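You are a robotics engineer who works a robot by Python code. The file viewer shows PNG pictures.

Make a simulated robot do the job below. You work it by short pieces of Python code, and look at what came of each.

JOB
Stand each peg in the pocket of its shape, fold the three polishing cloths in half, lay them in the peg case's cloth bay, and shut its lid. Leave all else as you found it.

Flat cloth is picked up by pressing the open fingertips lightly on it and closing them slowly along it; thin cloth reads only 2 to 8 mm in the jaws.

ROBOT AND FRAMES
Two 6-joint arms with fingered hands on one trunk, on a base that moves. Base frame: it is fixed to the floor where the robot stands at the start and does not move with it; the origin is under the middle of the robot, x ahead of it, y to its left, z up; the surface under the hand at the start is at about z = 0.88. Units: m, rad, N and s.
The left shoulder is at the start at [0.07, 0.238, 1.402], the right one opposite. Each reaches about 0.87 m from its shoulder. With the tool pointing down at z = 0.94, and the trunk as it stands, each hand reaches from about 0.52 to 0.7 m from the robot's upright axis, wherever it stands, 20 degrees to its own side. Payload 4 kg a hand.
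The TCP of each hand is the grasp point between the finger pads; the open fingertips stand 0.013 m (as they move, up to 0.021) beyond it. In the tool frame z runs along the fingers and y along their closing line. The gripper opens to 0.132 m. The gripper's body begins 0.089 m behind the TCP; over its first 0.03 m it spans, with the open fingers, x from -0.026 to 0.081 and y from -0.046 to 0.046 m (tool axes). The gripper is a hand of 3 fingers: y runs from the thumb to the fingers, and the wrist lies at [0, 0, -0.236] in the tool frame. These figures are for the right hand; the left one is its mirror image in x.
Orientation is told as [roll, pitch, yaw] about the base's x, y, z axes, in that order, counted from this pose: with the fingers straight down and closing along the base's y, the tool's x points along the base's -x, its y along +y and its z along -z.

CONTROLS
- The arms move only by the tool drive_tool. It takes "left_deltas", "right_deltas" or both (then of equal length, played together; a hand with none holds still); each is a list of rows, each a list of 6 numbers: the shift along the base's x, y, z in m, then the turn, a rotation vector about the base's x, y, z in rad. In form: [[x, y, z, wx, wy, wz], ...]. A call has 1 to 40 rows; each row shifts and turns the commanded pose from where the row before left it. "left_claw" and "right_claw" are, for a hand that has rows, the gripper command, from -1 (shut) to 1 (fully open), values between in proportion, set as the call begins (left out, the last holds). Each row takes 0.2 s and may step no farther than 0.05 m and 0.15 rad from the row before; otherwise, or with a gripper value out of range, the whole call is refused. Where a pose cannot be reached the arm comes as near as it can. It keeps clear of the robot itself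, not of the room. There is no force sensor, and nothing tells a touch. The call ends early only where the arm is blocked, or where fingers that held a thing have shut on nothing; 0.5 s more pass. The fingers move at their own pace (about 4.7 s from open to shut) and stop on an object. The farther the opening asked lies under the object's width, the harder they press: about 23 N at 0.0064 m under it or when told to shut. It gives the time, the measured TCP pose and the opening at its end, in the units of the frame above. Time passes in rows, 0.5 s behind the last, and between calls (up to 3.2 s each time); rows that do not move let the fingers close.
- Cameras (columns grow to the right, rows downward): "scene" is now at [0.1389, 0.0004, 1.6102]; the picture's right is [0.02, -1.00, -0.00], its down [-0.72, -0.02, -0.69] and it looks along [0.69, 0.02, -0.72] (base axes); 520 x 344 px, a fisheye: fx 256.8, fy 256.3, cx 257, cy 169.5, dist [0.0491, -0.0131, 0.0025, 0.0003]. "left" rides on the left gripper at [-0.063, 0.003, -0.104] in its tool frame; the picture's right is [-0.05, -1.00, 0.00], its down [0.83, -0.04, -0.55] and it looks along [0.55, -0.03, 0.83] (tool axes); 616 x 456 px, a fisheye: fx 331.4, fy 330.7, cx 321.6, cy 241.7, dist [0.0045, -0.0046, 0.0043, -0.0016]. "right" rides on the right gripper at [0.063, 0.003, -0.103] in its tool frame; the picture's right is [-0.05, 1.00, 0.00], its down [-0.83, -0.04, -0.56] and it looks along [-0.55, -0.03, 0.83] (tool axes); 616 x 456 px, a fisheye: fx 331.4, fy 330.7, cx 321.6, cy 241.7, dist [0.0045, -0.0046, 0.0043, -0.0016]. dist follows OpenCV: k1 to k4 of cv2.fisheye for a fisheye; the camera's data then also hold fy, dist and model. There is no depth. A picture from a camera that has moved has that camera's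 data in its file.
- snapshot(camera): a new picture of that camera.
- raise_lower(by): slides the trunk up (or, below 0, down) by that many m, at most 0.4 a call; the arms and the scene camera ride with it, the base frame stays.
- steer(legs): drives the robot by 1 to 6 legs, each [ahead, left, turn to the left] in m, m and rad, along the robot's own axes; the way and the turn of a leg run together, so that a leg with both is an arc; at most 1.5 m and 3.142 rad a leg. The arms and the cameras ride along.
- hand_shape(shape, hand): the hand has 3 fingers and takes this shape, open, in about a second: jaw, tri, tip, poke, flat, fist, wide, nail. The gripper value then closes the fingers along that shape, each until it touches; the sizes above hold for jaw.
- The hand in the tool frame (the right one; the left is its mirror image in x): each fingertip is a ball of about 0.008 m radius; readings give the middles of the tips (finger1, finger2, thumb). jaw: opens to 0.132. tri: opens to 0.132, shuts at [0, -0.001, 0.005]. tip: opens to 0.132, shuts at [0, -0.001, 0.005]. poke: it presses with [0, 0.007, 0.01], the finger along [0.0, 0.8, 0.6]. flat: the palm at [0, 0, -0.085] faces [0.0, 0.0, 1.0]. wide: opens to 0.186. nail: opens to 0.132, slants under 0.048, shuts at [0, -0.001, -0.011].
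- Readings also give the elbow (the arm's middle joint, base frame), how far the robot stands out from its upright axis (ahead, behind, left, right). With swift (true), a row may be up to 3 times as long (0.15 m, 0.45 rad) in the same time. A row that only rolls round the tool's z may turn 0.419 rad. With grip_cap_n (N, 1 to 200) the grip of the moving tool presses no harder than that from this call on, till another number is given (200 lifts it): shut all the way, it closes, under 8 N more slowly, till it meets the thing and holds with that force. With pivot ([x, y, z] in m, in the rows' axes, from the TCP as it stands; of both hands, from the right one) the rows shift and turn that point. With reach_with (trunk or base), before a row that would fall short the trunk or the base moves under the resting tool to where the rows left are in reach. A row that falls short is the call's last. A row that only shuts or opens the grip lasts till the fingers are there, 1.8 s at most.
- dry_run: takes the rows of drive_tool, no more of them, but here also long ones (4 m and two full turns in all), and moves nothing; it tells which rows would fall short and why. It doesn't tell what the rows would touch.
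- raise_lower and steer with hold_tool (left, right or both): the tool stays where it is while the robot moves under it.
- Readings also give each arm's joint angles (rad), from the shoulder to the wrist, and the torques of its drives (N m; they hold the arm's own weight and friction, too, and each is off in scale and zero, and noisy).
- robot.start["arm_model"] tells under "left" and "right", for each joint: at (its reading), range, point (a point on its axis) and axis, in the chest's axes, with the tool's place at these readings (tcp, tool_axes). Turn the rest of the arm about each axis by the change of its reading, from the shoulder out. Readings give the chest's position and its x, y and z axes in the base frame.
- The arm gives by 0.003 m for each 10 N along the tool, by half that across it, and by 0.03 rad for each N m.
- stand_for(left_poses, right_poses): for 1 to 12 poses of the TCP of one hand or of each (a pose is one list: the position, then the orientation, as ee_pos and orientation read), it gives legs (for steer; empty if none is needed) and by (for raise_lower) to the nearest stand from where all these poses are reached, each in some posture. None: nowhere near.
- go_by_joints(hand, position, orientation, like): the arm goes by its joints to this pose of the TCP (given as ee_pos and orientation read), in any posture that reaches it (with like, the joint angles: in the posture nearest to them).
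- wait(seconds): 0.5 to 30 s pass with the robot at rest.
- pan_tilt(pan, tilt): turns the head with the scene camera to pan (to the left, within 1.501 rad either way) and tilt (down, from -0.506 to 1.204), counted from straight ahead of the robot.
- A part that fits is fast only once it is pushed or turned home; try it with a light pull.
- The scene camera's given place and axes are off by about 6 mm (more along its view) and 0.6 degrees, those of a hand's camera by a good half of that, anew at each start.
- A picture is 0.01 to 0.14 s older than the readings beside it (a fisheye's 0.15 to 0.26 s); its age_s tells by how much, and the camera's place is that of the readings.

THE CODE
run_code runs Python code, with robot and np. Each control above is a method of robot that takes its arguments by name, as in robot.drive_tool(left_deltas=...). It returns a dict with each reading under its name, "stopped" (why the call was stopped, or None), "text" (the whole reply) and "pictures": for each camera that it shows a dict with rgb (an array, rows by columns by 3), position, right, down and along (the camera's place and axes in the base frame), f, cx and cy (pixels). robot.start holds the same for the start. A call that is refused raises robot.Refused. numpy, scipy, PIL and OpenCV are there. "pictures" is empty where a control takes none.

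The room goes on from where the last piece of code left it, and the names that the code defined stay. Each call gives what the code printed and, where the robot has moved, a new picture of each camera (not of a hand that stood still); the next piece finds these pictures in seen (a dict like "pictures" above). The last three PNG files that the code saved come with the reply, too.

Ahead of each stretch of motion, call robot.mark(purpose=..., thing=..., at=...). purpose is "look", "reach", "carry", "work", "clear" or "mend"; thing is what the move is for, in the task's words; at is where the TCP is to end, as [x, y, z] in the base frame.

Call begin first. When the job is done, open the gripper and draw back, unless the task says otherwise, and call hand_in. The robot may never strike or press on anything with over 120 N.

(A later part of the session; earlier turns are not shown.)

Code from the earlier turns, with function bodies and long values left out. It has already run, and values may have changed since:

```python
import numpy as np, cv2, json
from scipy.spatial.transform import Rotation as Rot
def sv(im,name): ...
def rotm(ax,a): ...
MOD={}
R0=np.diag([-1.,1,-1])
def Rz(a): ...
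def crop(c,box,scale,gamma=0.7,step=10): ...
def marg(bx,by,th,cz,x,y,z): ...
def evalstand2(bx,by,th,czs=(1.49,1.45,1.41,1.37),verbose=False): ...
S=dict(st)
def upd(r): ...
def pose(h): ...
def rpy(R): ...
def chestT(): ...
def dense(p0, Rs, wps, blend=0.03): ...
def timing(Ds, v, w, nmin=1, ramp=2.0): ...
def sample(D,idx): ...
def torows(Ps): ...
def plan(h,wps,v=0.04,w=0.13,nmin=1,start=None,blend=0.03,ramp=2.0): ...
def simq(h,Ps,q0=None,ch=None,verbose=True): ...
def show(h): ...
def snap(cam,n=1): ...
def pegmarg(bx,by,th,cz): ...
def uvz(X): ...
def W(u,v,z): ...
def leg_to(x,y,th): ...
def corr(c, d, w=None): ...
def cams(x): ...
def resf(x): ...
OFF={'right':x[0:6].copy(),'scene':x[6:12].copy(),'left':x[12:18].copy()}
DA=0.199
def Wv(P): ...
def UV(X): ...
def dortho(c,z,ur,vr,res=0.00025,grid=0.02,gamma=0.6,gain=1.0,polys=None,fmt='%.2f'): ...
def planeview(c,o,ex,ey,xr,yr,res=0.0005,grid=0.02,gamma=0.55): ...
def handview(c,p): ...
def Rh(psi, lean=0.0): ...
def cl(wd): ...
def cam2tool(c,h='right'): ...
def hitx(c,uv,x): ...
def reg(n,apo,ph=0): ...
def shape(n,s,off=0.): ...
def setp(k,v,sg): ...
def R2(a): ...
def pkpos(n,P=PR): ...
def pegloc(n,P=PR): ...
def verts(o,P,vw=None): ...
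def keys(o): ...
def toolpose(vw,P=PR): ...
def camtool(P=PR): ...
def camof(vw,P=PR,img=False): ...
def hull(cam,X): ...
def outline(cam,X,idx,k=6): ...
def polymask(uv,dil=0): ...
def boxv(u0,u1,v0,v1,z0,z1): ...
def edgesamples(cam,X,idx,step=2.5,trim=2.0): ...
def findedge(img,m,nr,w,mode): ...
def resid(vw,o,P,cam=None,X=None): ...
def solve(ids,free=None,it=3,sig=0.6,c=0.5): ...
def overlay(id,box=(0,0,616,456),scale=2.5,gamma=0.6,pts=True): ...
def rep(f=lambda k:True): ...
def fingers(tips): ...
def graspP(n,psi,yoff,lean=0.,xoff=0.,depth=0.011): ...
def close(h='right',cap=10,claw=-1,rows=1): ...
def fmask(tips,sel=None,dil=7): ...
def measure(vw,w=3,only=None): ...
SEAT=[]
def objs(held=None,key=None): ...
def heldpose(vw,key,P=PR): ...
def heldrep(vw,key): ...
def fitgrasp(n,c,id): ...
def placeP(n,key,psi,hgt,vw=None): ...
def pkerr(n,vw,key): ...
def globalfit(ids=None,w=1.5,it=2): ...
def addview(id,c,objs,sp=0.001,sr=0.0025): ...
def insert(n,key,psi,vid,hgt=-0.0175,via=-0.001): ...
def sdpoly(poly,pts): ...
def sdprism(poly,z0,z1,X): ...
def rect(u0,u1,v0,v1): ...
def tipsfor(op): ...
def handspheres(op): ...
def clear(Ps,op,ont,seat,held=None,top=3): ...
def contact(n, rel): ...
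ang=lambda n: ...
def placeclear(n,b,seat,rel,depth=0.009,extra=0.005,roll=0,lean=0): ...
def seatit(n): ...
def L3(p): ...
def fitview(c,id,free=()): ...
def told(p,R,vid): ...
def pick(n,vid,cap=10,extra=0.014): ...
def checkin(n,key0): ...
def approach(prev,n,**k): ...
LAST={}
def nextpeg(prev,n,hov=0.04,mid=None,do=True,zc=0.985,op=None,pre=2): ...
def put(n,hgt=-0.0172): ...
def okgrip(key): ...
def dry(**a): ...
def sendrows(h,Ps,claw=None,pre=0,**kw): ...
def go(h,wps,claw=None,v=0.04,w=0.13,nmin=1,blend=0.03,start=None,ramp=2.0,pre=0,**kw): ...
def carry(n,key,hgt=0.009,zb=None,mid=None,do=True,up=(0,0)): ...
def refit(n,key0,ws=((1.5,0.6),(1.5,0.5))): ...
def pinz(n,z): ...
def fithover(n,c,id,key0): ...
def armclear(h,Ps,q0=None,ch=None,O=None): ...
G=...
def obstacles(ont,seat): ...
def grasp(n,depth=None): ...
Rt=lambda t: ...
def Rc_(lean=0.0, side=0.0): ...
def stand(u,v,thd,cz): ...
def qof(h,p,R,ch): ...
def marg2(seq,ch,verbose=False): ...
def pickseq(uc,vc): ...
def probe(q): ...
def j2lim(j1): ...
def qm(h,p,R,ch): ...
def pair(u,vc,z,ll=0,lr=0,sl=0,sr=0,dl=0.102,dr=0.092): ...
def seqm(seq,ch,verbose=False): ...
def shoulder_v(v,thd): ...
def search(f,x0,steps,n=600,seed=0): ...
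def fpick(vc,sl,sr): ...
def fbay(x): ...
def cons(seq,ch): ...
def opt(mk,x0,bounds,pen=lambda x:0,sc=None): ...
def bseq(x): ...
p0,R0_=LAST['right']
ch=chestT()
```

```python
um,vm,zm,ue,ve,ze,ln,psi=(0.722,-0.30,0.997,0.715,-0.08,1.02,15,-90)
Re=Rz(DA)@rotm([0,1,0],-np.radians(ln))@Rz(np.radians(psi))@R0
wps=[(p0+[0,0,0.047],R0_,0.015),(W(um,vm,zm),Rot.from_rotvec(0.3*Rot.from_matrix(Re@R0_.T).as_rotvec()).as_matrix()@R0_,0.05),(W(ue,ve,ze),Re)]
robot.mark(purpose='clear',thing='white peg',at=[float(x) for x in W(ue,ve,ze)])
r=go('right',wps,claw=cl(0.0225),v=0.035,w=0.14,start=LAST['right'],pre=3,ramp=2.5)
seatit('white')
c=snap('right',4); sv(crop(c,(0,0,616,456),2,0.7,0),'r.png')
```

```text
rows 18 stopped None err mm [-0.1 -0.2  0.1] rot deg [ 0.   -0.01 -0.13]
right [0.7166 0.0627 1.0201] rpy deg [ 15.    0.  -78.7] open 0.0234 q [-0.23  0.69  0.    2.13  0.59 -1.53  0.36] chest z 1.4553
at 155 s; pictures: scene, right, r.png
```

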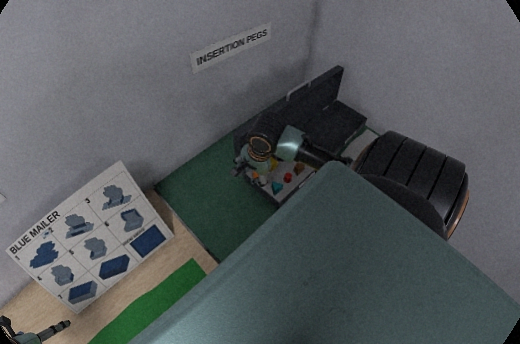

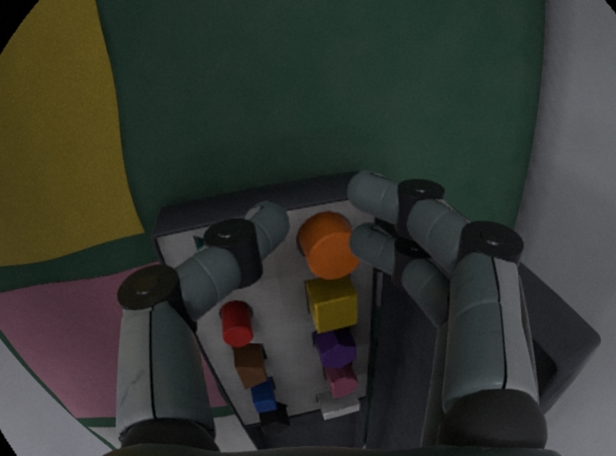

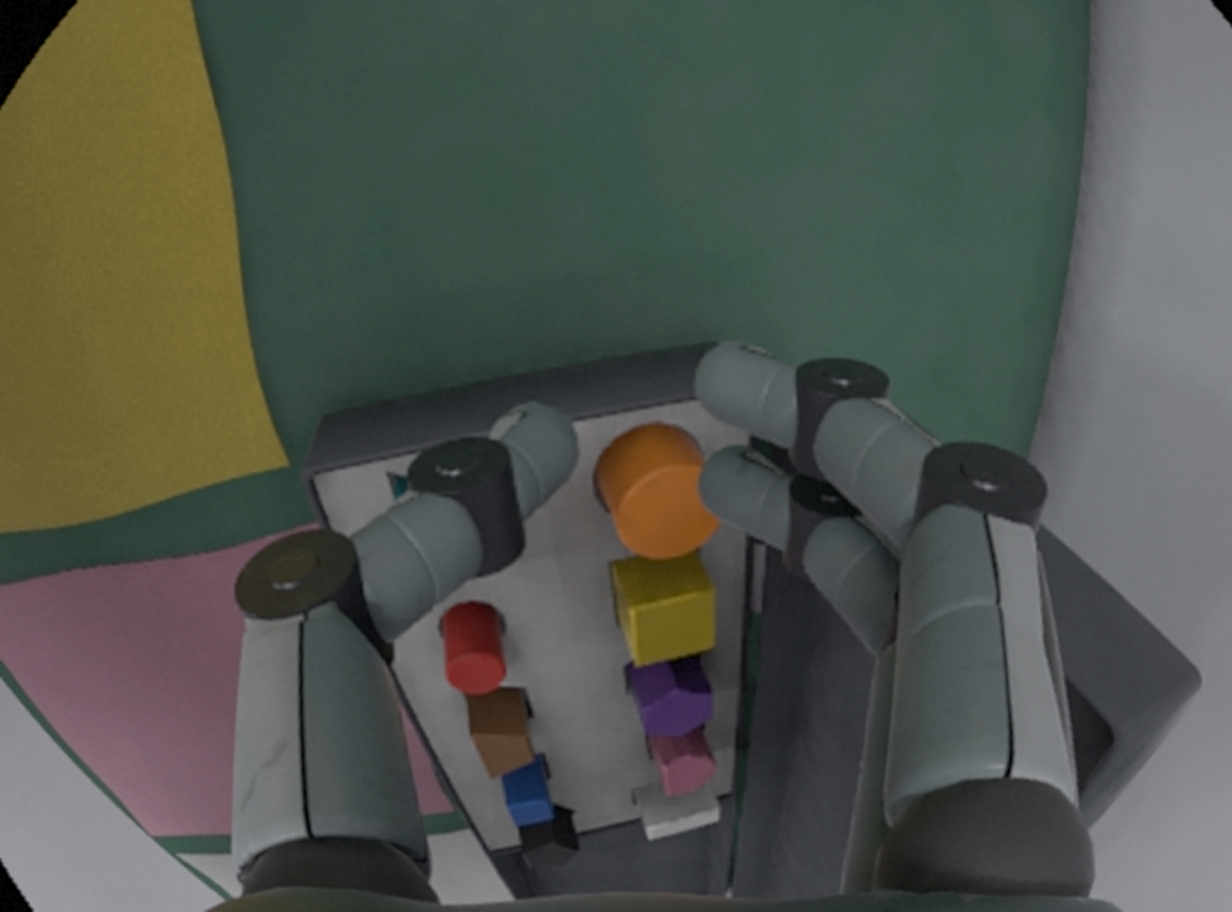

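```python
fitview(c,'end',free=['white','orange','yellow','purple'])
sv(overlay('end',(200,170,400,450),4,0.6,False),'o.png')
```

```text
end (222, 0.163) view corr [-0.7   0.87 -0.    0.19 -1.13 -0.46]
seat yellow [-0.24 -0.21  2.97  0.14] [0.29 0.71 9.8  0.65]
seat purple [-0.04 -0.04  4.55  0.09] [ 0.25  0.76 20.99  0.57]
seat orange [0.69 0.24 0.   0.39] [0.29 0.66 0.1  0.82]
seat white [ 0.42 -0.02  7.88  0.5 ] [ 0.32  0.78 25.67  0.5 ]
at 155 s; pictures: o.png
```

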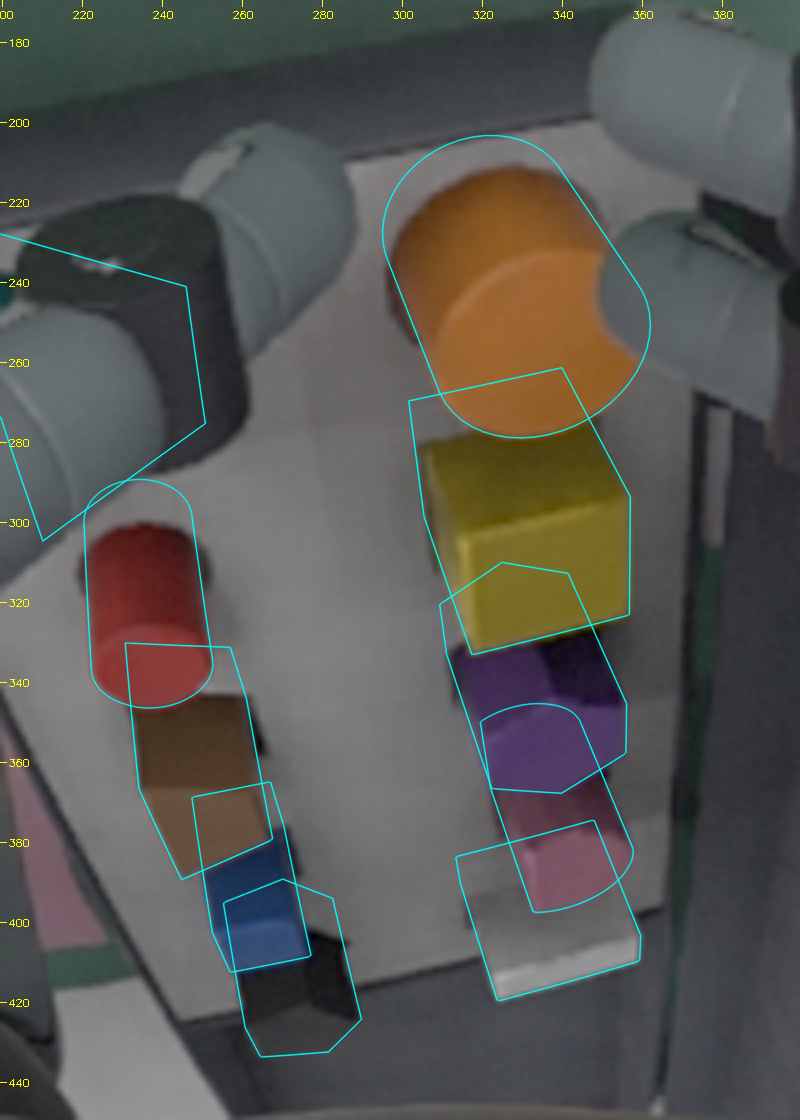

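```python
tgt=W(-0.16,-0.004,0)
leg=leg_to(tgt[0],tgt[1],DA); print(leg)
robot.mark(purpose='reach',thing='yellow polishing cloth',at=[float(x) for x in W(0.476,-0.104,0.889)])
r=upd(robot.steer(legs=[leg])); print(r['stopped'],S['robot x, y, heading'],UV(np.r_[S['robot x, y, heading'][:2],0]))
r=upd(robot.pan_tilt(pan=-0.1,tilt=0.8))
cs=snap('scene',6); sv(crop(cs,(0,0,520,344),2,0.8,0),'s.png')
csc=corr(cs,OFF['scene'])
sv(dortho(csc,0.877,(0.30,0.85),(-0.75,0.2),res=0.0008,grid=0.05),'o.png')
show('left');show('right')
```

```text
[-0.46197591746768996, -0.25985743659225063, -0.017999999999999988]
None [-0.1552, -0.0377, 0.219] [-0.15958997 -0.00627462  0.        ]
left [0.1527 0.4137 1.0457] rpy deg [ -0.1 -17.1  12.5] open 0.132 q [-0.34  0.99  0.    2.19  0.76 -1.34  2.1 ] chest z 1.4553
right [ 0.3161 -0.2915  1.0195] rpy deg [ 14.8  -0.1 -78.8] open 0.0234 q [-0.23  0.68  0.    2.13  0.58 -1.54  0.36] chest z 1.4553
at 160 s; pictures: scene, right, left, s.png, o.png
```

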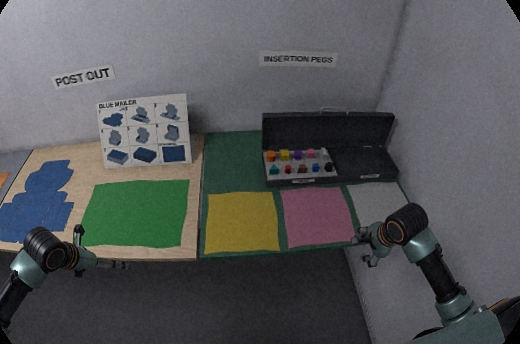

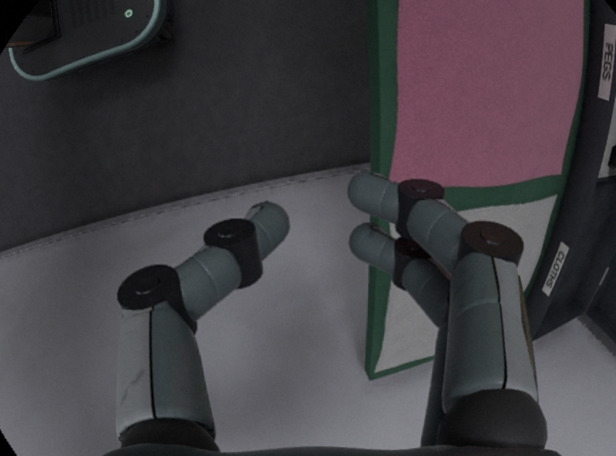

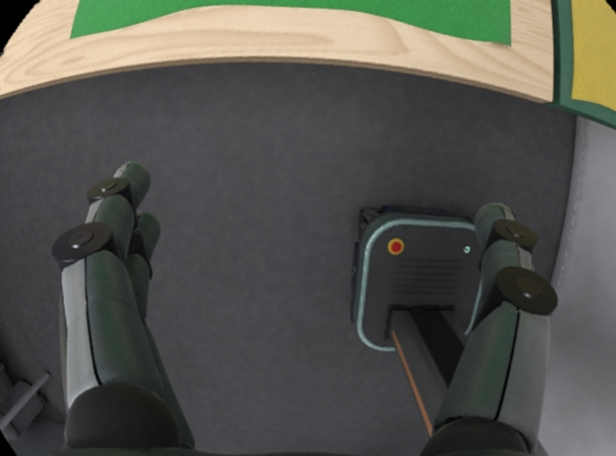

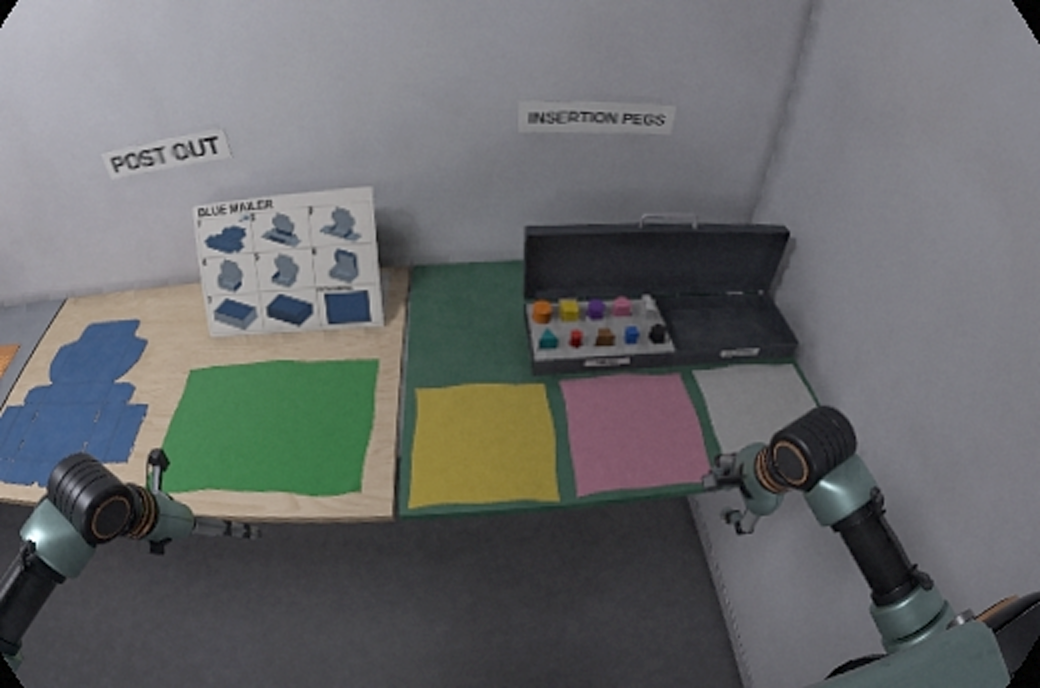

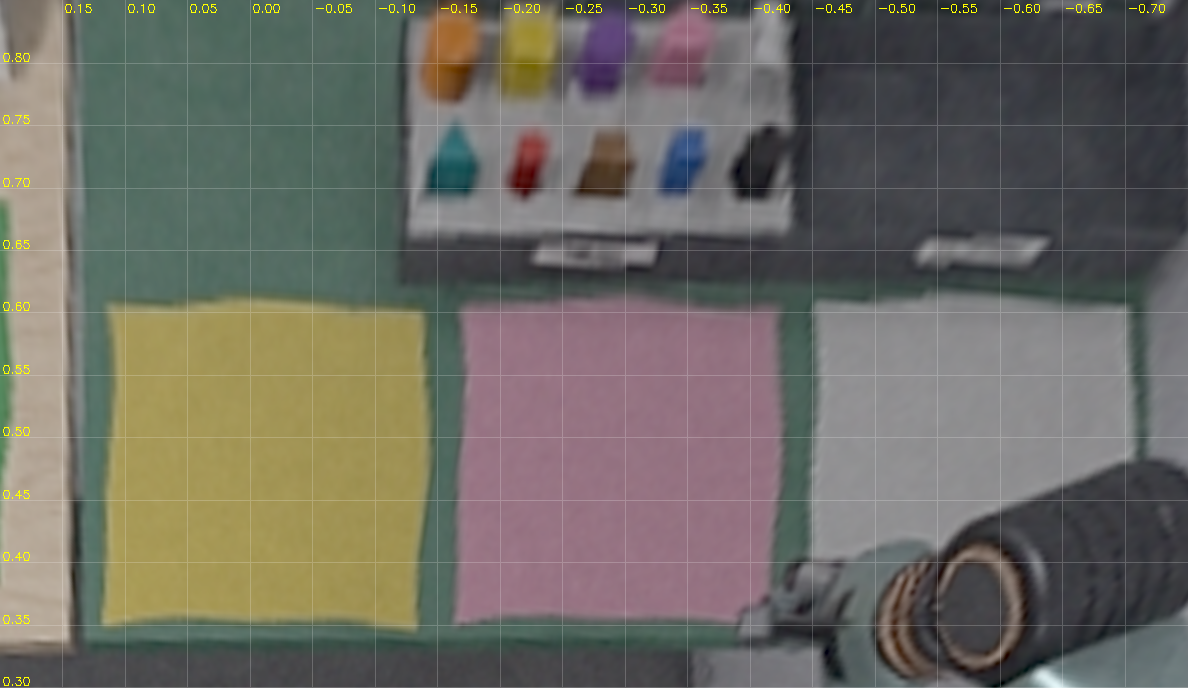

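```python
def plan2(wl,wr,v=0.04,w=0.13,nmin=1,blend=0.03,ramp=2.0,sl=None,sr=None):
    sl=sl or LAST.get('left') or pose('left'); sr=sr or LAST.get('right') or pose('right')
    Dl=dense(*sl,wl,blend); Dr=dense(*sr,wr,blend); idx=timing([Dl,Dr],v,w,nmin,ramp)
    return sample(Dl,idx),sample(Dr,idx)
def send2(Pl,Pr,cll=None,clr=None,pre=0,tol=0.008,**kw):
    z=[[0,0,0.00005,0,0,0]]*pre
    a=dict(left_deltas=z+torows(Pl),right_deltas=z+torows(Pr)); dry(**a)
    if cll is not None: a['left_claw']=float(cll)
    if clr is not None: a['right_claw']=float(clr)
    r=upd(robot.drive_tool(**a,**kw)); bad=False
    print('rows',len(a['left_deltas']),'stopped',r['stopped'],'t',S['t'])
    for h,Ps in(('left',Pl),('right',Pr)):
        p,R=pose(h); LAST[h]=Ps[-1]
        print(' ',h,'uvz',np.round(UV(p),4),'err mm',np.round(UV(p-Ps[-1][0])*1000,1),'rot',np.round(np.degrees(Rot.from_matrix(R@Ps[-1][1].T).as_rotvec()),2),'open',S[h+'_opening'],'q',np.round(S[h+'_joint angles'],2))
        bad|=np.linalg.norm(p-Ps[-1][0])>tol
    if r['stopped'] or bad: print(r['text'][:700]); raise Exception('ended short')
    return r
def sync():
    for h in('left','right'): LAST[h]=pose(h)
def wp(pairs):
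    return [tuple(p['left'])+((p['bl'],) if 'bl' in p else ()) for p in pairs],[tuple(p['right'])+((p['bl'],) if 'bl' in p else ()) for p in pairs]
def chk2(Pl,Pr,ch=None):
    for h,Ps in(('left',Pl),('right',Pr)):
        qs,oks=simq(h,Ps,ch=ch); print('   j2 margin %.3f  j6 min %.2f  j4 min %.2f'%((qs[:,1]-j2lim(qs[:,0])).min(),qs[:,5].min(),qs[:,3].min()))
sync()
vc=-0.012
A=pair(0.476,vc,1.085,0,0,3,-1)
Pl,Pr=plan2(*wp([A]),v=0.04,w=0.13)
chk2(Pl,Pr)
print(robot.dry_run(left_deltas=torows(Pl),right_deltas=torows(Pr))['text'][:500])
ch=chestT(); ch2=(ch[0]+[0,0,1.31-ch[0][2]],ch[1])
seqm([pair(0.476,vc,0.94,0,0,3,-1),pair(0.476,vc,0.889,0,0,3,-1),pair(0.476,vc,0.889,0,0,0,0),pair(0.476,vc,1.045,15,15,3,-1),pair(0.476,vc,1.045,25,25,3,-1)],ch2,True)
for h in('left','right'):
    p,R=pose(h); print(h,S[h+'_opening'],np.round((np.array(S[h+'_fingertips'])-p)@R,4).tolist())
```

```text
left rows 14 ok True margin 0.05 j7 0.17..2.07 maxstep 0.22 end [ 0.9  -0.27  0.    0.86 -0.12 -1.76  0.17]
   j2 margin 0.059  j6 min -1.96  j4 min 0.86
right rows 14 ok True margin 0.06 j7 0.02..0.35 maxstep 0.15 end [ 0.86 -0.23  0.    0.94 -0.13 -1.81  0.16]
   j2 margin 0.082  j6 min -1.94  j4 min 0.94
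every row is in reach
left fingertips at the last pose, as now bent (base frame): [[0.525, 0.184, 1.081], [0.52, 0.208, 1.08], [0.376, 0.167, 1.081]]
right fingertips at the last pose, as now bent (base frame): [[0.503, 0.008, 1.081], [0.508, -0.015, 1.08], [0.467, -0.012, 1.081]]
   left 0.063 [ 0.9  -0.27  0.    0.86 -0.12 -1.76  0.17]
   right 0.094 [ 0.86 -0.23  0.    0.94 -0.13 -1.81  0.16]
   left 0.075 [ 0.89 -0.25  0.    0.72 -0.11 -1.61  0.17]
   right 0.101 [ 0.84 -0.22  0.    0.81 -0.13 -1.66  0.17]
   left 0.058 [ 0.9  -0.27  0.    0.68 -0.17 -1.61  0.19]
   right 0.095 [ 0.85 -0.22  0.    0.8  -0.15 -1.66  0.17]
   left -0.052 [ 0.79 -0.36  0.    1.37 -0.27 -1.9   0.09]
   right -0.012 [ 0.77 -0.31  0.    1.42 -0.28 -1.93  0.08]
   left -0.198 [ 0.64 -0.4   0.    1.56 -0.36 -1.77  0.02]
   right -0.105 [ 0.63 -0.37  0.    1.61 -0.36 -1.8   0.01]
left 0.132 [[0.529, -0.2943, 0.9266], [0.5064, -0.2988, 0.9341], [0.5494, -0.4419, 0.9224]]
right 0.0234 [[0.3657, -0.4886, 0.9201], [0.3705, -0.5125, 0.9136], [0.329, -0.5083, 0.9157]]
at 160 s; pictures: scene
```

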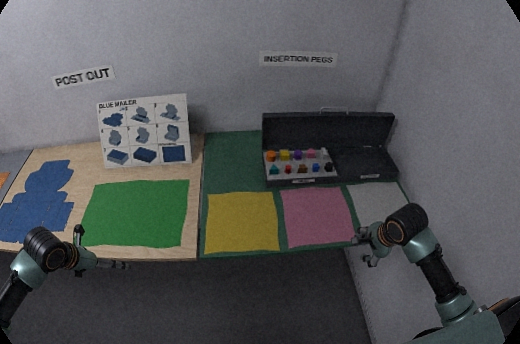

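```python
print(S['left_fingertips'],S['right_fingertips'])
robot.mark(purpose='reach',thing='yellow polishing cloth',at=[float(x) for x in W(0.476,vc-0.092,0.889)])
Pl,Pr=plan2(*wp([A]),v=0.035,w=0.12)
send2(Pl,Pr,cl(0.045),cl(0.045))
r=upd(robot.raise_lower(by=1.31-S['chest position'][2])); print(r['stopped']); sync(); show('left'); show('right')
print(S['left_fingertips'],S['right_fingertips'])
cL=snap('left',4); cR=snap('right',4)
for nm,c,off in(('left',cL,OFF['left']),('right',cR,OFF['right'])):
    sv(dortho(corr(c,off),0.878,(0.32,0.64),(-0.18,0.16),res=0.0004,grid=0.02),nm+'.png')
```

```text
[[-0.0115, 0.074, 0.0052], [0.0127, 0.0747, 0.0047], [0.0001, -0.0746, 0.0035]] [[0.0122, 0.019, 0.0045], [-0.013, 0.0189, 0.0046], [-0.0004, -0.0209, 0.0038]]
rows 15 stopped None t 163.6
  left uvz [0.476  0.0892 1.0849] err mm [ 0.  -0.8 -0.1] rot [-0.24  0.13 -0.02] open 0.0446 q [ 0.87 -0.27  0.    0.92 -0.12 -1.79  0.16]
  right uvz [ 0.4767 -0.1043  1.0853] err mm [ 0.7 -0.3  0.3] rot [-0.1   0.1  -0.12] open 0.0452 q [ 0.84 -0.24  0.    0.98 -0.15 -1.83  0.16]
None
left [0.4489 0.1815 0.9399] rpy deg [ -0.1  -3.3 -78.5] open 0.0446 q [ 0.87 -0.27  0.    0.92 -0.12 -1.79  0.16] chest z 1.3107
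right [ 0.4878 -0.0075  0.9406] rpy deg [ -0.1   0.9 -78.7] open 0.0452 q [ 0.84 -0.24  0.    0.98 -0.15 -1.83  0.16] chest z 1.3107
[[-0.0124, 0.0298, 0.0047], [0.0121, 0.03, 0.0039], [0.0, -0.0314, 0.0037]] [[0.0121, 0.0302, 0.0054], [-0.0122, 0.0297, 0.0058], [-0.0002, -0.0312, 0.0044]]
at 166 s; pictures: scene, right, left, left.png, right.png
```

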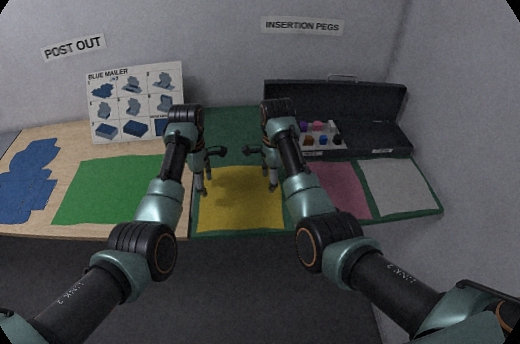

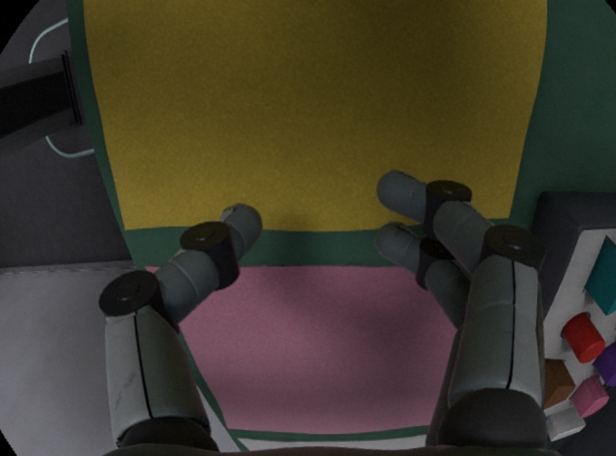

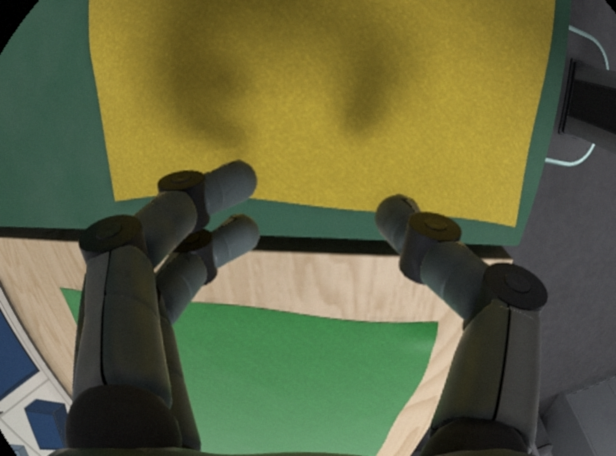

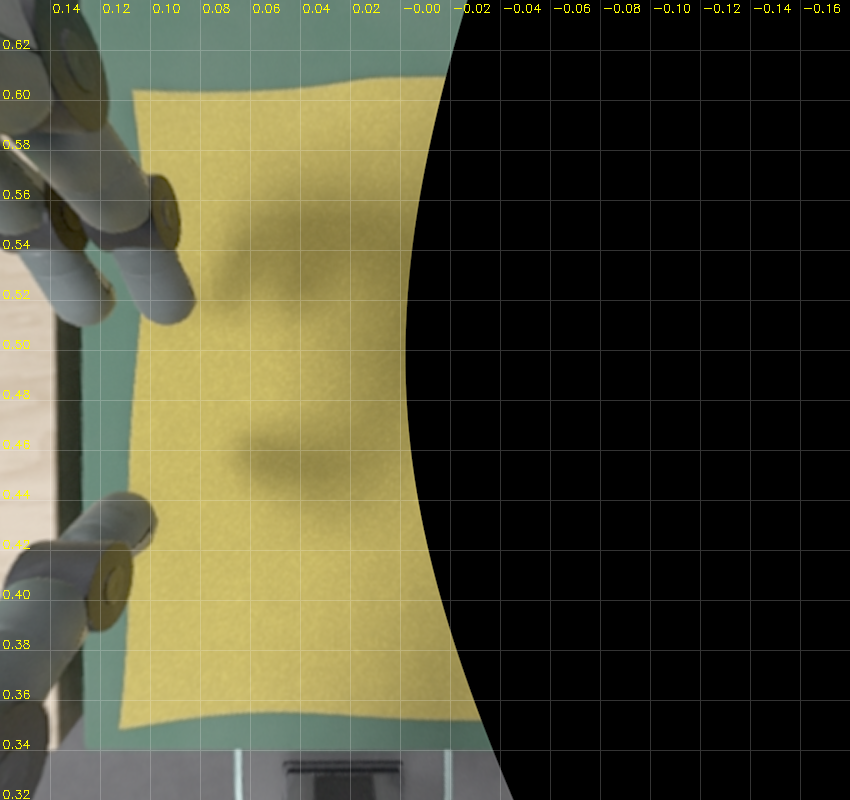

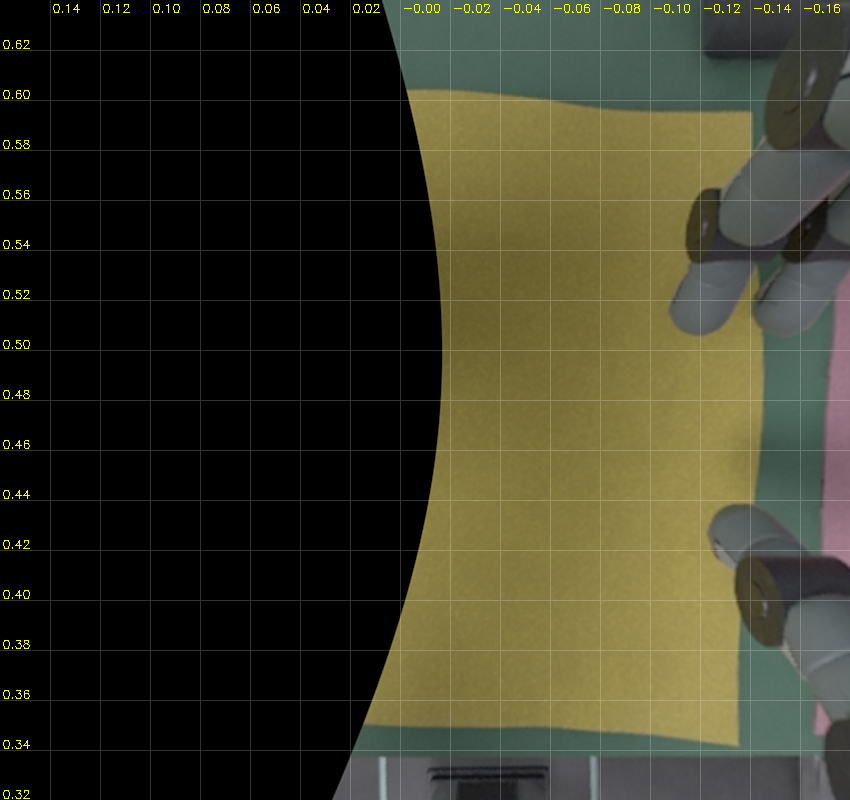

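```python
def P2(ul,vl,ur,vr,z,ll=0,lr=0,sl=0,sr=0,zr=None,bl=None):
    d={'left':(W(ul,vl,z),Rc_(ll,sl)),'right':(W(ur,vr,z if zr is None else zr),Rc_(lr,sr))}
    if bl is not None: d['bl']=bl
    return d
def tq(n=8):
    T={'left':[],'right':[]};F={'left':[],'right':[]};P={'left':[],'right':[]}
    for i in range(n):
        r=robot.snapshot(camera='scene')
        for h in T: T[h].append(r[h+'_joint torques']);F[h].append(r[h+'_fingertips']);P[h].append(r[h+'_ee_pos'])
    return {h:(np.mean(T[h],0),np.mean(F[h],0),np.mean(P[h],0),np.std(T[h],0)) for h in T}
T0=tq()
G=dict(ul=0.4765,vl=0.078,ur=0.4712,vr=-0.116)
Pl,Pr=plan2(*wp([P2(**G,z=0.905,sl=2.5,sr=-1,bl=0.01),P2(**G,z=0.889,sl=2.5,sr=-1)]),v=0.014,ramp=2.5)
chk2(Pl,Pr)
send2(Pl,Pr)
T1=tq()
for h in T0: print(h,'dtq',np.round(T1[h][0]-T0[h][0],2),'sd',np.round(T1[h][3],2),'\n tips',np.round(T0[h][1]*1000,1).tolist(),'\n     ',np.round(T1[h][1]*1000,1).tolist(),'z',T1[h][2][2])
```

```text
Traceback (most recent call last):
  File "code99", line 11, in <module>
    T0=tq()
  File "code99", line 9, in tq
    for h in T: T[h].append(r[h+'_joint torques']);F[h].append(r[h+'_fingertips']);P[h].append(r[h+'_ee_pos'])
                            ~^^^^^^^^^^^^^^^^^^^^
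KeyError: 'left_joint torques'
at 166 s; pictures: none, as the robot has not moved
```

```python
def rd(): return {h:(np.array(S[h+'_joint torques']),np.array(S[h+'_fingertips']),np.array(S[h+'_ee_pos'])) for h in('left','right')}
def cmp(T0,T1):
    for h in T0: print(h,'dtq',np.round(T1[h][0]-T0[h][0],2),'\n tips',np.round(T1[h][1]*1000,1).tolist(),'z',T1[h][2][2])
T0=rd()
G=dict(ul=0.4765,vl=0.078,ur=0.4712,vr=-0.116)
Pl,Pr=plan2(*wp([P2(**G,z=0.905,sl=2.5,sr=-1,bl=0.01),P2(**G,z=0.889,sl=2.5,sr=-1)]),v=0.014,ramp=2.5)
chk2(Pl,Pr)
send2(Pl,Pr)
T1=rd(); cmp(T0,T1); print(T0['left'][0],T0['right'][0])
```

```text
left rows 6 ok True margin 0.12 j7 0.17..0.19 maxstep 0.05 end [ 0.9  -0.28  0.    0.7  -0.13 -1.6   0.19]
   j2 margin 0.048  j6 min -1.77  j4 min 0.70
right rows 6 ok True margin 0.17 j7 0.15..0.16 maxstep 0.03 end [ 0.8  -0.2   0.    0.9  -0.12 -1.7   0.15]
   j2 margin 0.090  j6 min -1.82  j4 min 0.90
rows 6 stopped None t 167.5
  left uvz [0.478  0.0782 0.8946] err mm [1.5 0.2 5.6] rot [ 0.51 -0.89  0.14] open 0.0452 q [ 0.88 -0.28  0.    0.75 -0.14 -1.62  0.19]
  right uvz [ 0.4715 -0.1162  0.8937] err mm [ 0.3 -0.2  4.7] rot [-0.12 -0.43 -0.13] open 0.0459 q [ 0.79 -0.21  0.    0.92 -0.13 -1.72  0.15]
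left dtq [-3.98 -0.04  0.15 -2.92  0.3   0.05  0.01] 
 tips [[-12.4, 29.8, 4.7], [12.1, 30.0, 3.9], [0.0, -31.4, 3.7]] z 0.8946
right dtq [-3.99  0.22 -0.05 -2.3   0.24 -0.02  0.03] 
 tips [[12.1, 30.2, 5.4], [-12.2, 29.7, 5.8], [-0.1, -31.7, 4.4]] z 0.8937
[12.98 -1.58  0.28  4.09  0.28 -0.09 -0.03] [15.46 -1.26  0.36  4.86  0.19  0.16  0.07]
at 167 s; pictures: scene, right, left
```

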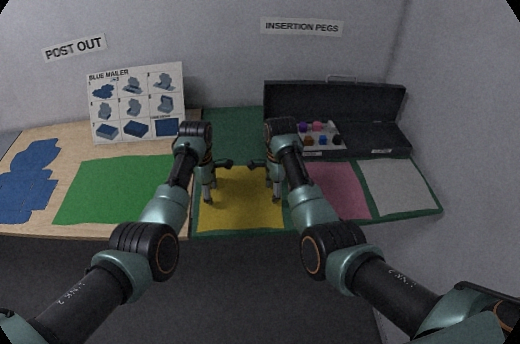

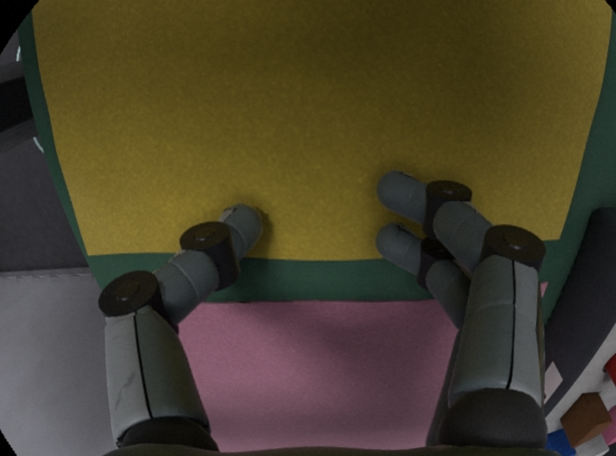

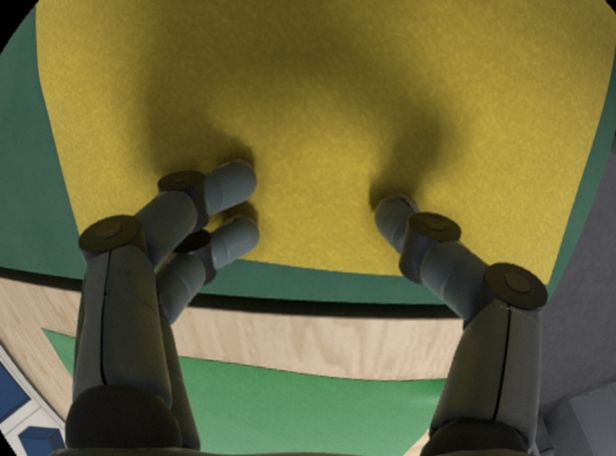

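```python
robot.mark(purpose='work',thing='yellow polishing cloth: pinch the midline to fold it',at=[float(x) for x in W(G['ur'],G['vr'],0.893)])
rows=[[0,0,0.002,0,0,0],[0.]*6]
rowsr=[[0,0,0.0015,0,0,0],[0.]*6]
r=upd(robot.drive_tool(left_deltas=rows,right_deltas=rowsr,left_claw=-1,right_claw=-1,grip_cap_n=25))
LAST['left']=(LAST['left'][0]+[0,0,0.002],LAST['left'][1]); LAST['right']=(LAST['right'][0]+[0,0,0.0015],LAST['right'][1])
print(r['stopped'],S['t']); show('left'); show('right'); cmp(T0,rd())
```

```text
None 168.4
left [0.4534 0.1712 0.8955] rpy deg [  0.8  -2.2 -78.5] open 0.0297 q [ 0.88 -0.28  0.    0.76 -0.14 -1.63  0.19] chest z 1.3107
right [ 0.4853 -0.0207  0.8942] rpy deg [  0.4   0.8 -78.7] open 0.0314 q [ 0.78 -0.21  0.    0.94 -0.14 -1.72  0.15] chest z 1.3107
left dtq [-3.69 -0.08  0.02 -2.31  0.13 -0.01  0.01] 
 tips [[-12.4, 18.7, 4.2], [12.0, 28.0, 6.7], [-0.7, -25.4, 4.8]] z 0.8955
right dtq [-3.91 -0.36  0.01 -1.78  0.1  -0.15 -0.03] 
 tips [[12.5, 21.3, 6.1], [-12.6, 28.7, 5.0], [-0.4, -24.4, 4.9]] z 0.8942
at 168 s; pictures: scene, right, left
```

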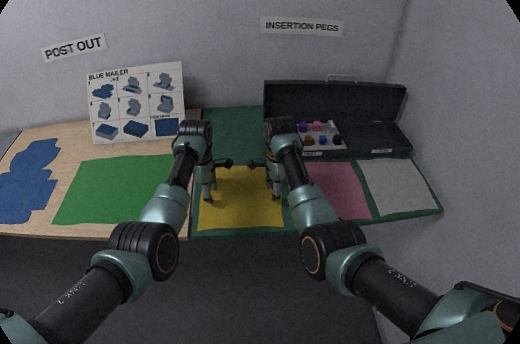

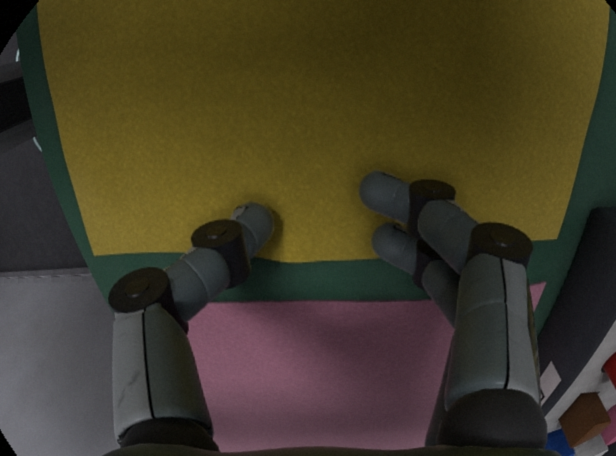

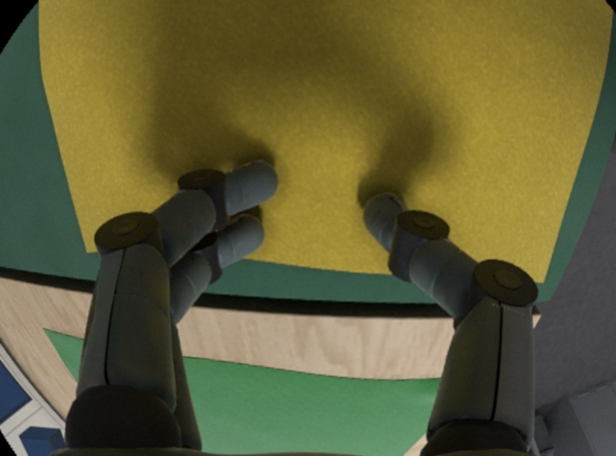

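```python
r=robot.dry_run(left_deltas=[[0,0,0.001,0,0,0]]); print(r['text'][:1500]); print(r.keys())
cL=snap('left',3); cR=snap('right',3)
sv(np.hstack([crop(cL,(0,0,616,456),1.3,0.7,0),crop(cR,(0,0,616,456),1.3,0.7,0)]),'h.png')
```

```text
every row is in reach
left fingertips at the last pose, as now bent (base frame): [[0.473, 0.163, 0.887], [0.477, 0.188, 0.885], [0.428, 0.166, 0.886]]
dict_keys(['stopped', 'text', 'every row is in reach', 'left fingertips at the last pose, as now bent (base frame)', 'pictures'])
at 168 s; pictures: scene, h.png
```

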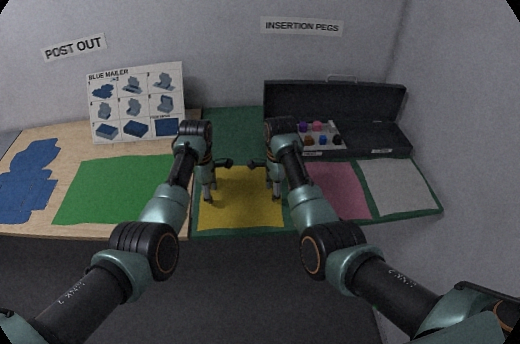

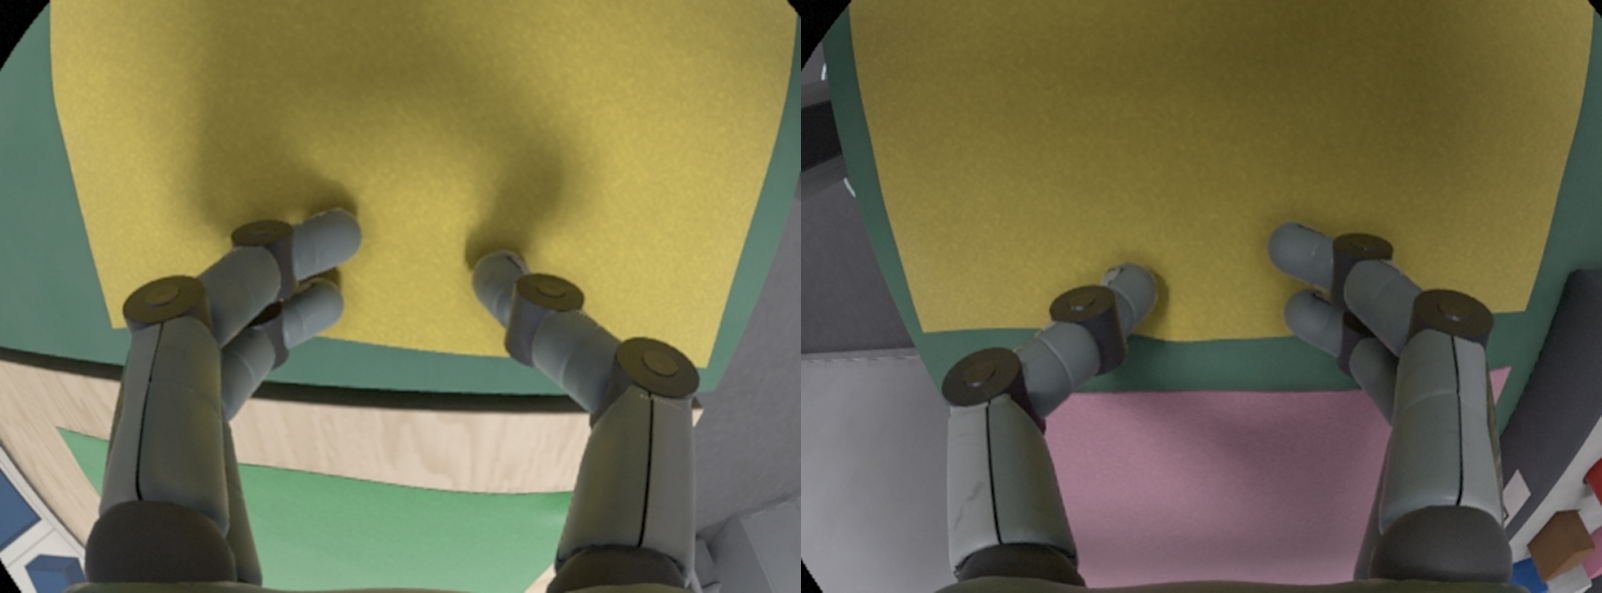

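```python
rows=[[0.]*6]*3
r=upd(robot.drive_tool(left_deltas=rows,right_deltas=rows,left_claw=-1,right_claw=-1))
print(r['stopped'],S['t']); show('left'); show('right'); cmp(T0,rd())
def both(n=3,s=1.3,g=0.7):
    global cL,cR
    cL=snap('left',n); cR=snap('right',n)
    sv(np.hstack([crop(cL,(0,0,616,456),s,g,0),crop(cR,(0,0,616,456),s,g,0)]),'h.png')
both()
```

```text
None 169.5
left [0.4506 0.1704 0.8958] rpy deg [  0.3  -2.2 -78.5] open 0.0102 q [ 0.88 -0.28  0.    0.75 -0.14 -1.63  0.19] chest z 1.3107
right [ 0.4836 -0.0209  0.8945] rpy deg [  0.3   0.8 -78.7] open 0.0119 q [ 0.79 -0.21  0.    0.93 -0.13 -1.72  0.15] chest z 1.3107
left dtq [-2.33  0.17  0.05 -1.72 -0.04  0.82 -0.03] 
 tips [[-11.6, 3.9, 6.0], [12.0, 30.1, 5.6], [-0.1, -15.3, 5.5]] z 0.8958
right dtq [-3.14  0.11 -0.01 -1.72  0.23  0.1   0.01] 
 tips [[11.6, 5.8, 5.9], [-12.2, 31.2, 4.7], [0.1, -12.6, 4.4]] z 0.8945
at 170 s; pictures: scene, right, left, h.png
```

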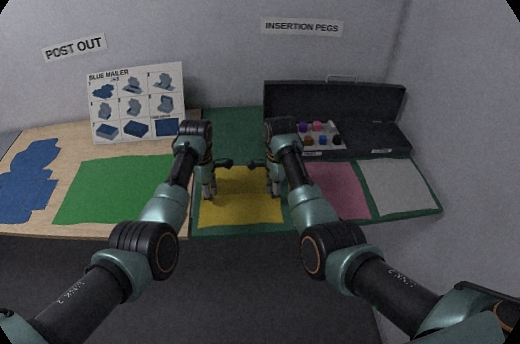

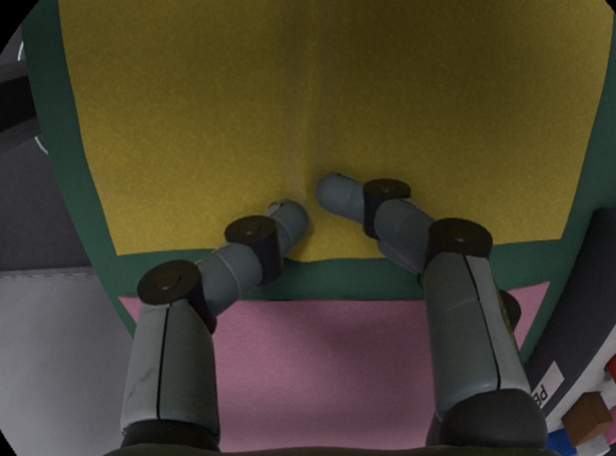

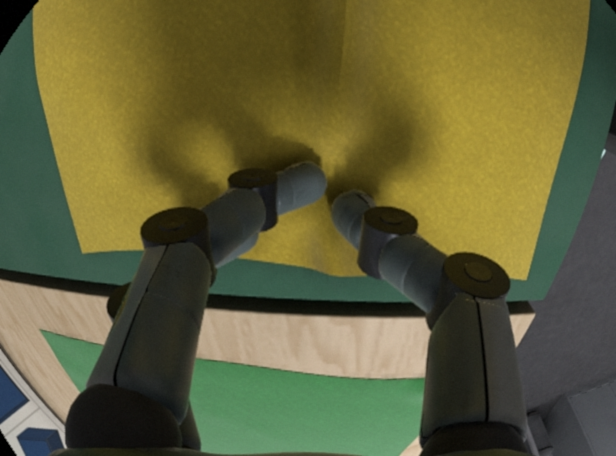

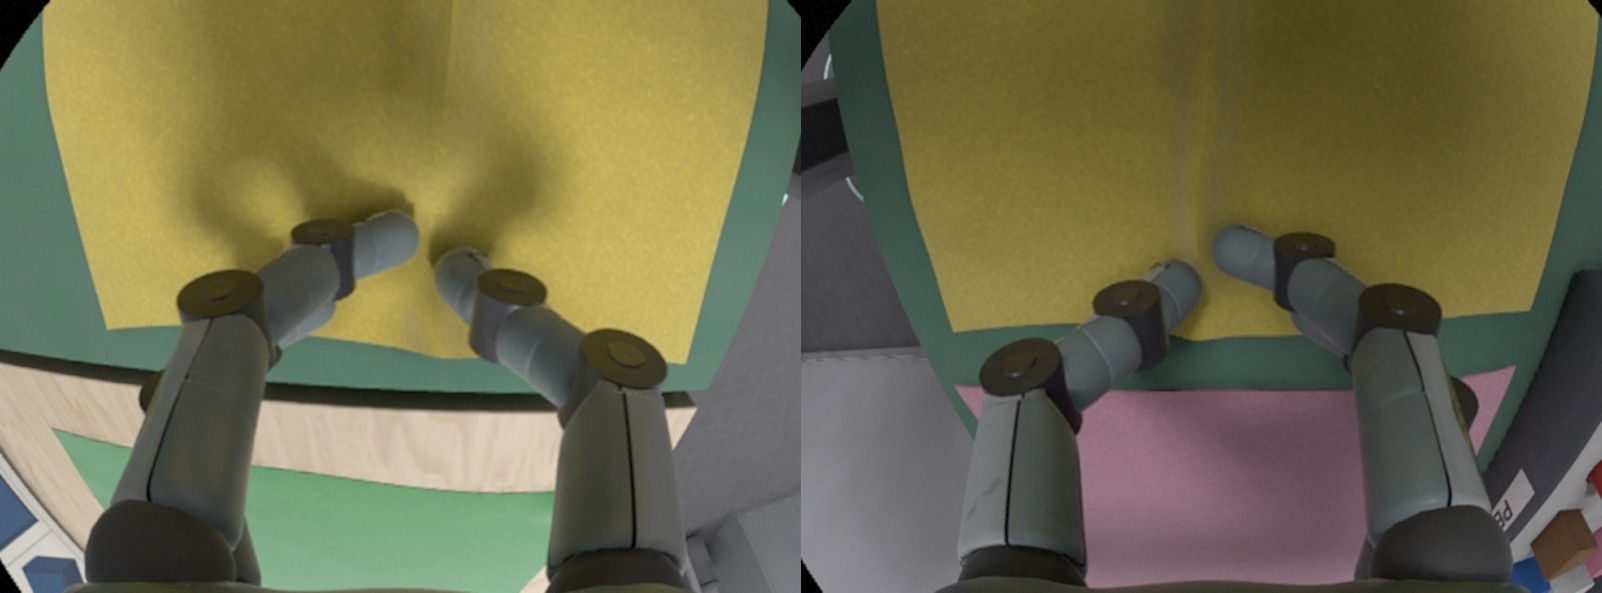

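```python
def two(z=0.880,ur=(0.32,0.64),vr=(-0.18,0.16),res=0.0004,name='o.png',grid=0.02):
    a=dortho(corr(cL,OFF['left']),z,ur,vr,res=res,grid=grid); b=dortho(corr(cR,OFF['right']),z,ur,vr,res=res,grid=grid)
    m=a.shape[1]//2; sv(np.hstack([a[:,:m],b[:,m:]]),name)
two(z=0.878,vr=(-0.18,0.14),res=0.00035)
```

```text
at 170 s; pictures: o.png
```

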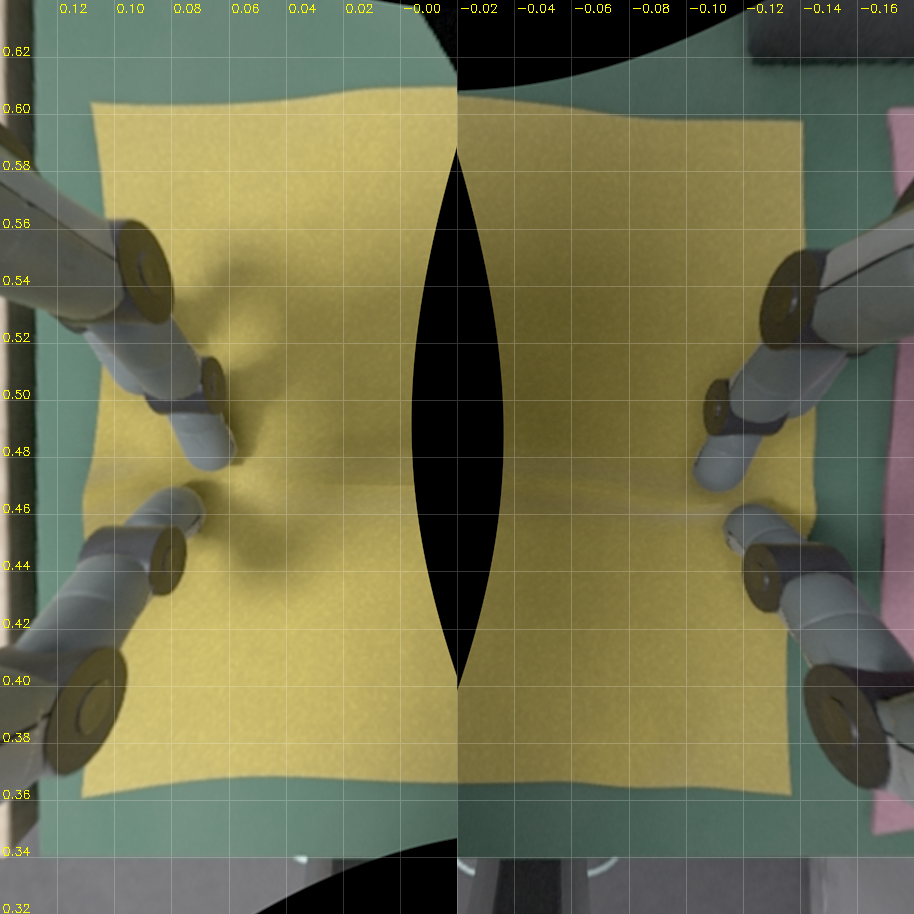

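```python
robot.mark(purpose='mend',thing='yellow polishing cloth: ease the pressure so the stalled fingers can close',at=[float(x) for x in W(G['ur'],G['vr'],0.894)])
Pl,Pr=plan2(*wp([P2(**G,z=0.8932,zr=0.8923,ll=1.2,lr=1.2,sl=2.0,sr=-1)]),v=0.014,nmin=2,ramp=0.5)
Pl+= [Pl[-1]]*3; Pr+=[Pr[-1]]*3
send2(Pl,Pr,cl(0.016),cl(0.016))
cmp(T0,rd()); both(); two(z=0.878,vr=(-0.18,0.14),res=0.00035)
```

```text
rows 5 stopped None t 171.1
  left uvz [0.478  0.0777 0.8948] err mm [ 1.5 -0.3  1.6] rot [ 0.36 -0.63  0.01] open 0.0132 q [ 0.84 -0.29  0.    0.81 -0.17 -1.64  0.18]
  right uvz [ 0.4719 -0.1163  0.894 ] err mm [ 0.7 -0.3  1.7] rot [ 0.03 -0.29 -0.02] open 0.0165 q [ 0.76 -0.21  0.    0.98 -0.14 -1.72  0.14]
left dtq [-1.99 -0.97 -0.17 -1.99  0.19 -0.34 -0.02] 
 tips [[-12.1, 11.7, 4.8], [12.1, 10.9, 5.7], [-0.4, -16.6, 2.0]] z 0.8948
right dtq [-2.55  0.06  0.2  -1.56  0.2  -0.76 -0.01] 
 tips [[11.6, 15.4, 4.8], [-12.1, 10.5, 5.1], [0.2, -17.1, 2.4]] z 0.894
at 171 s; pictures: scene, right, left, h.png, o.png
```

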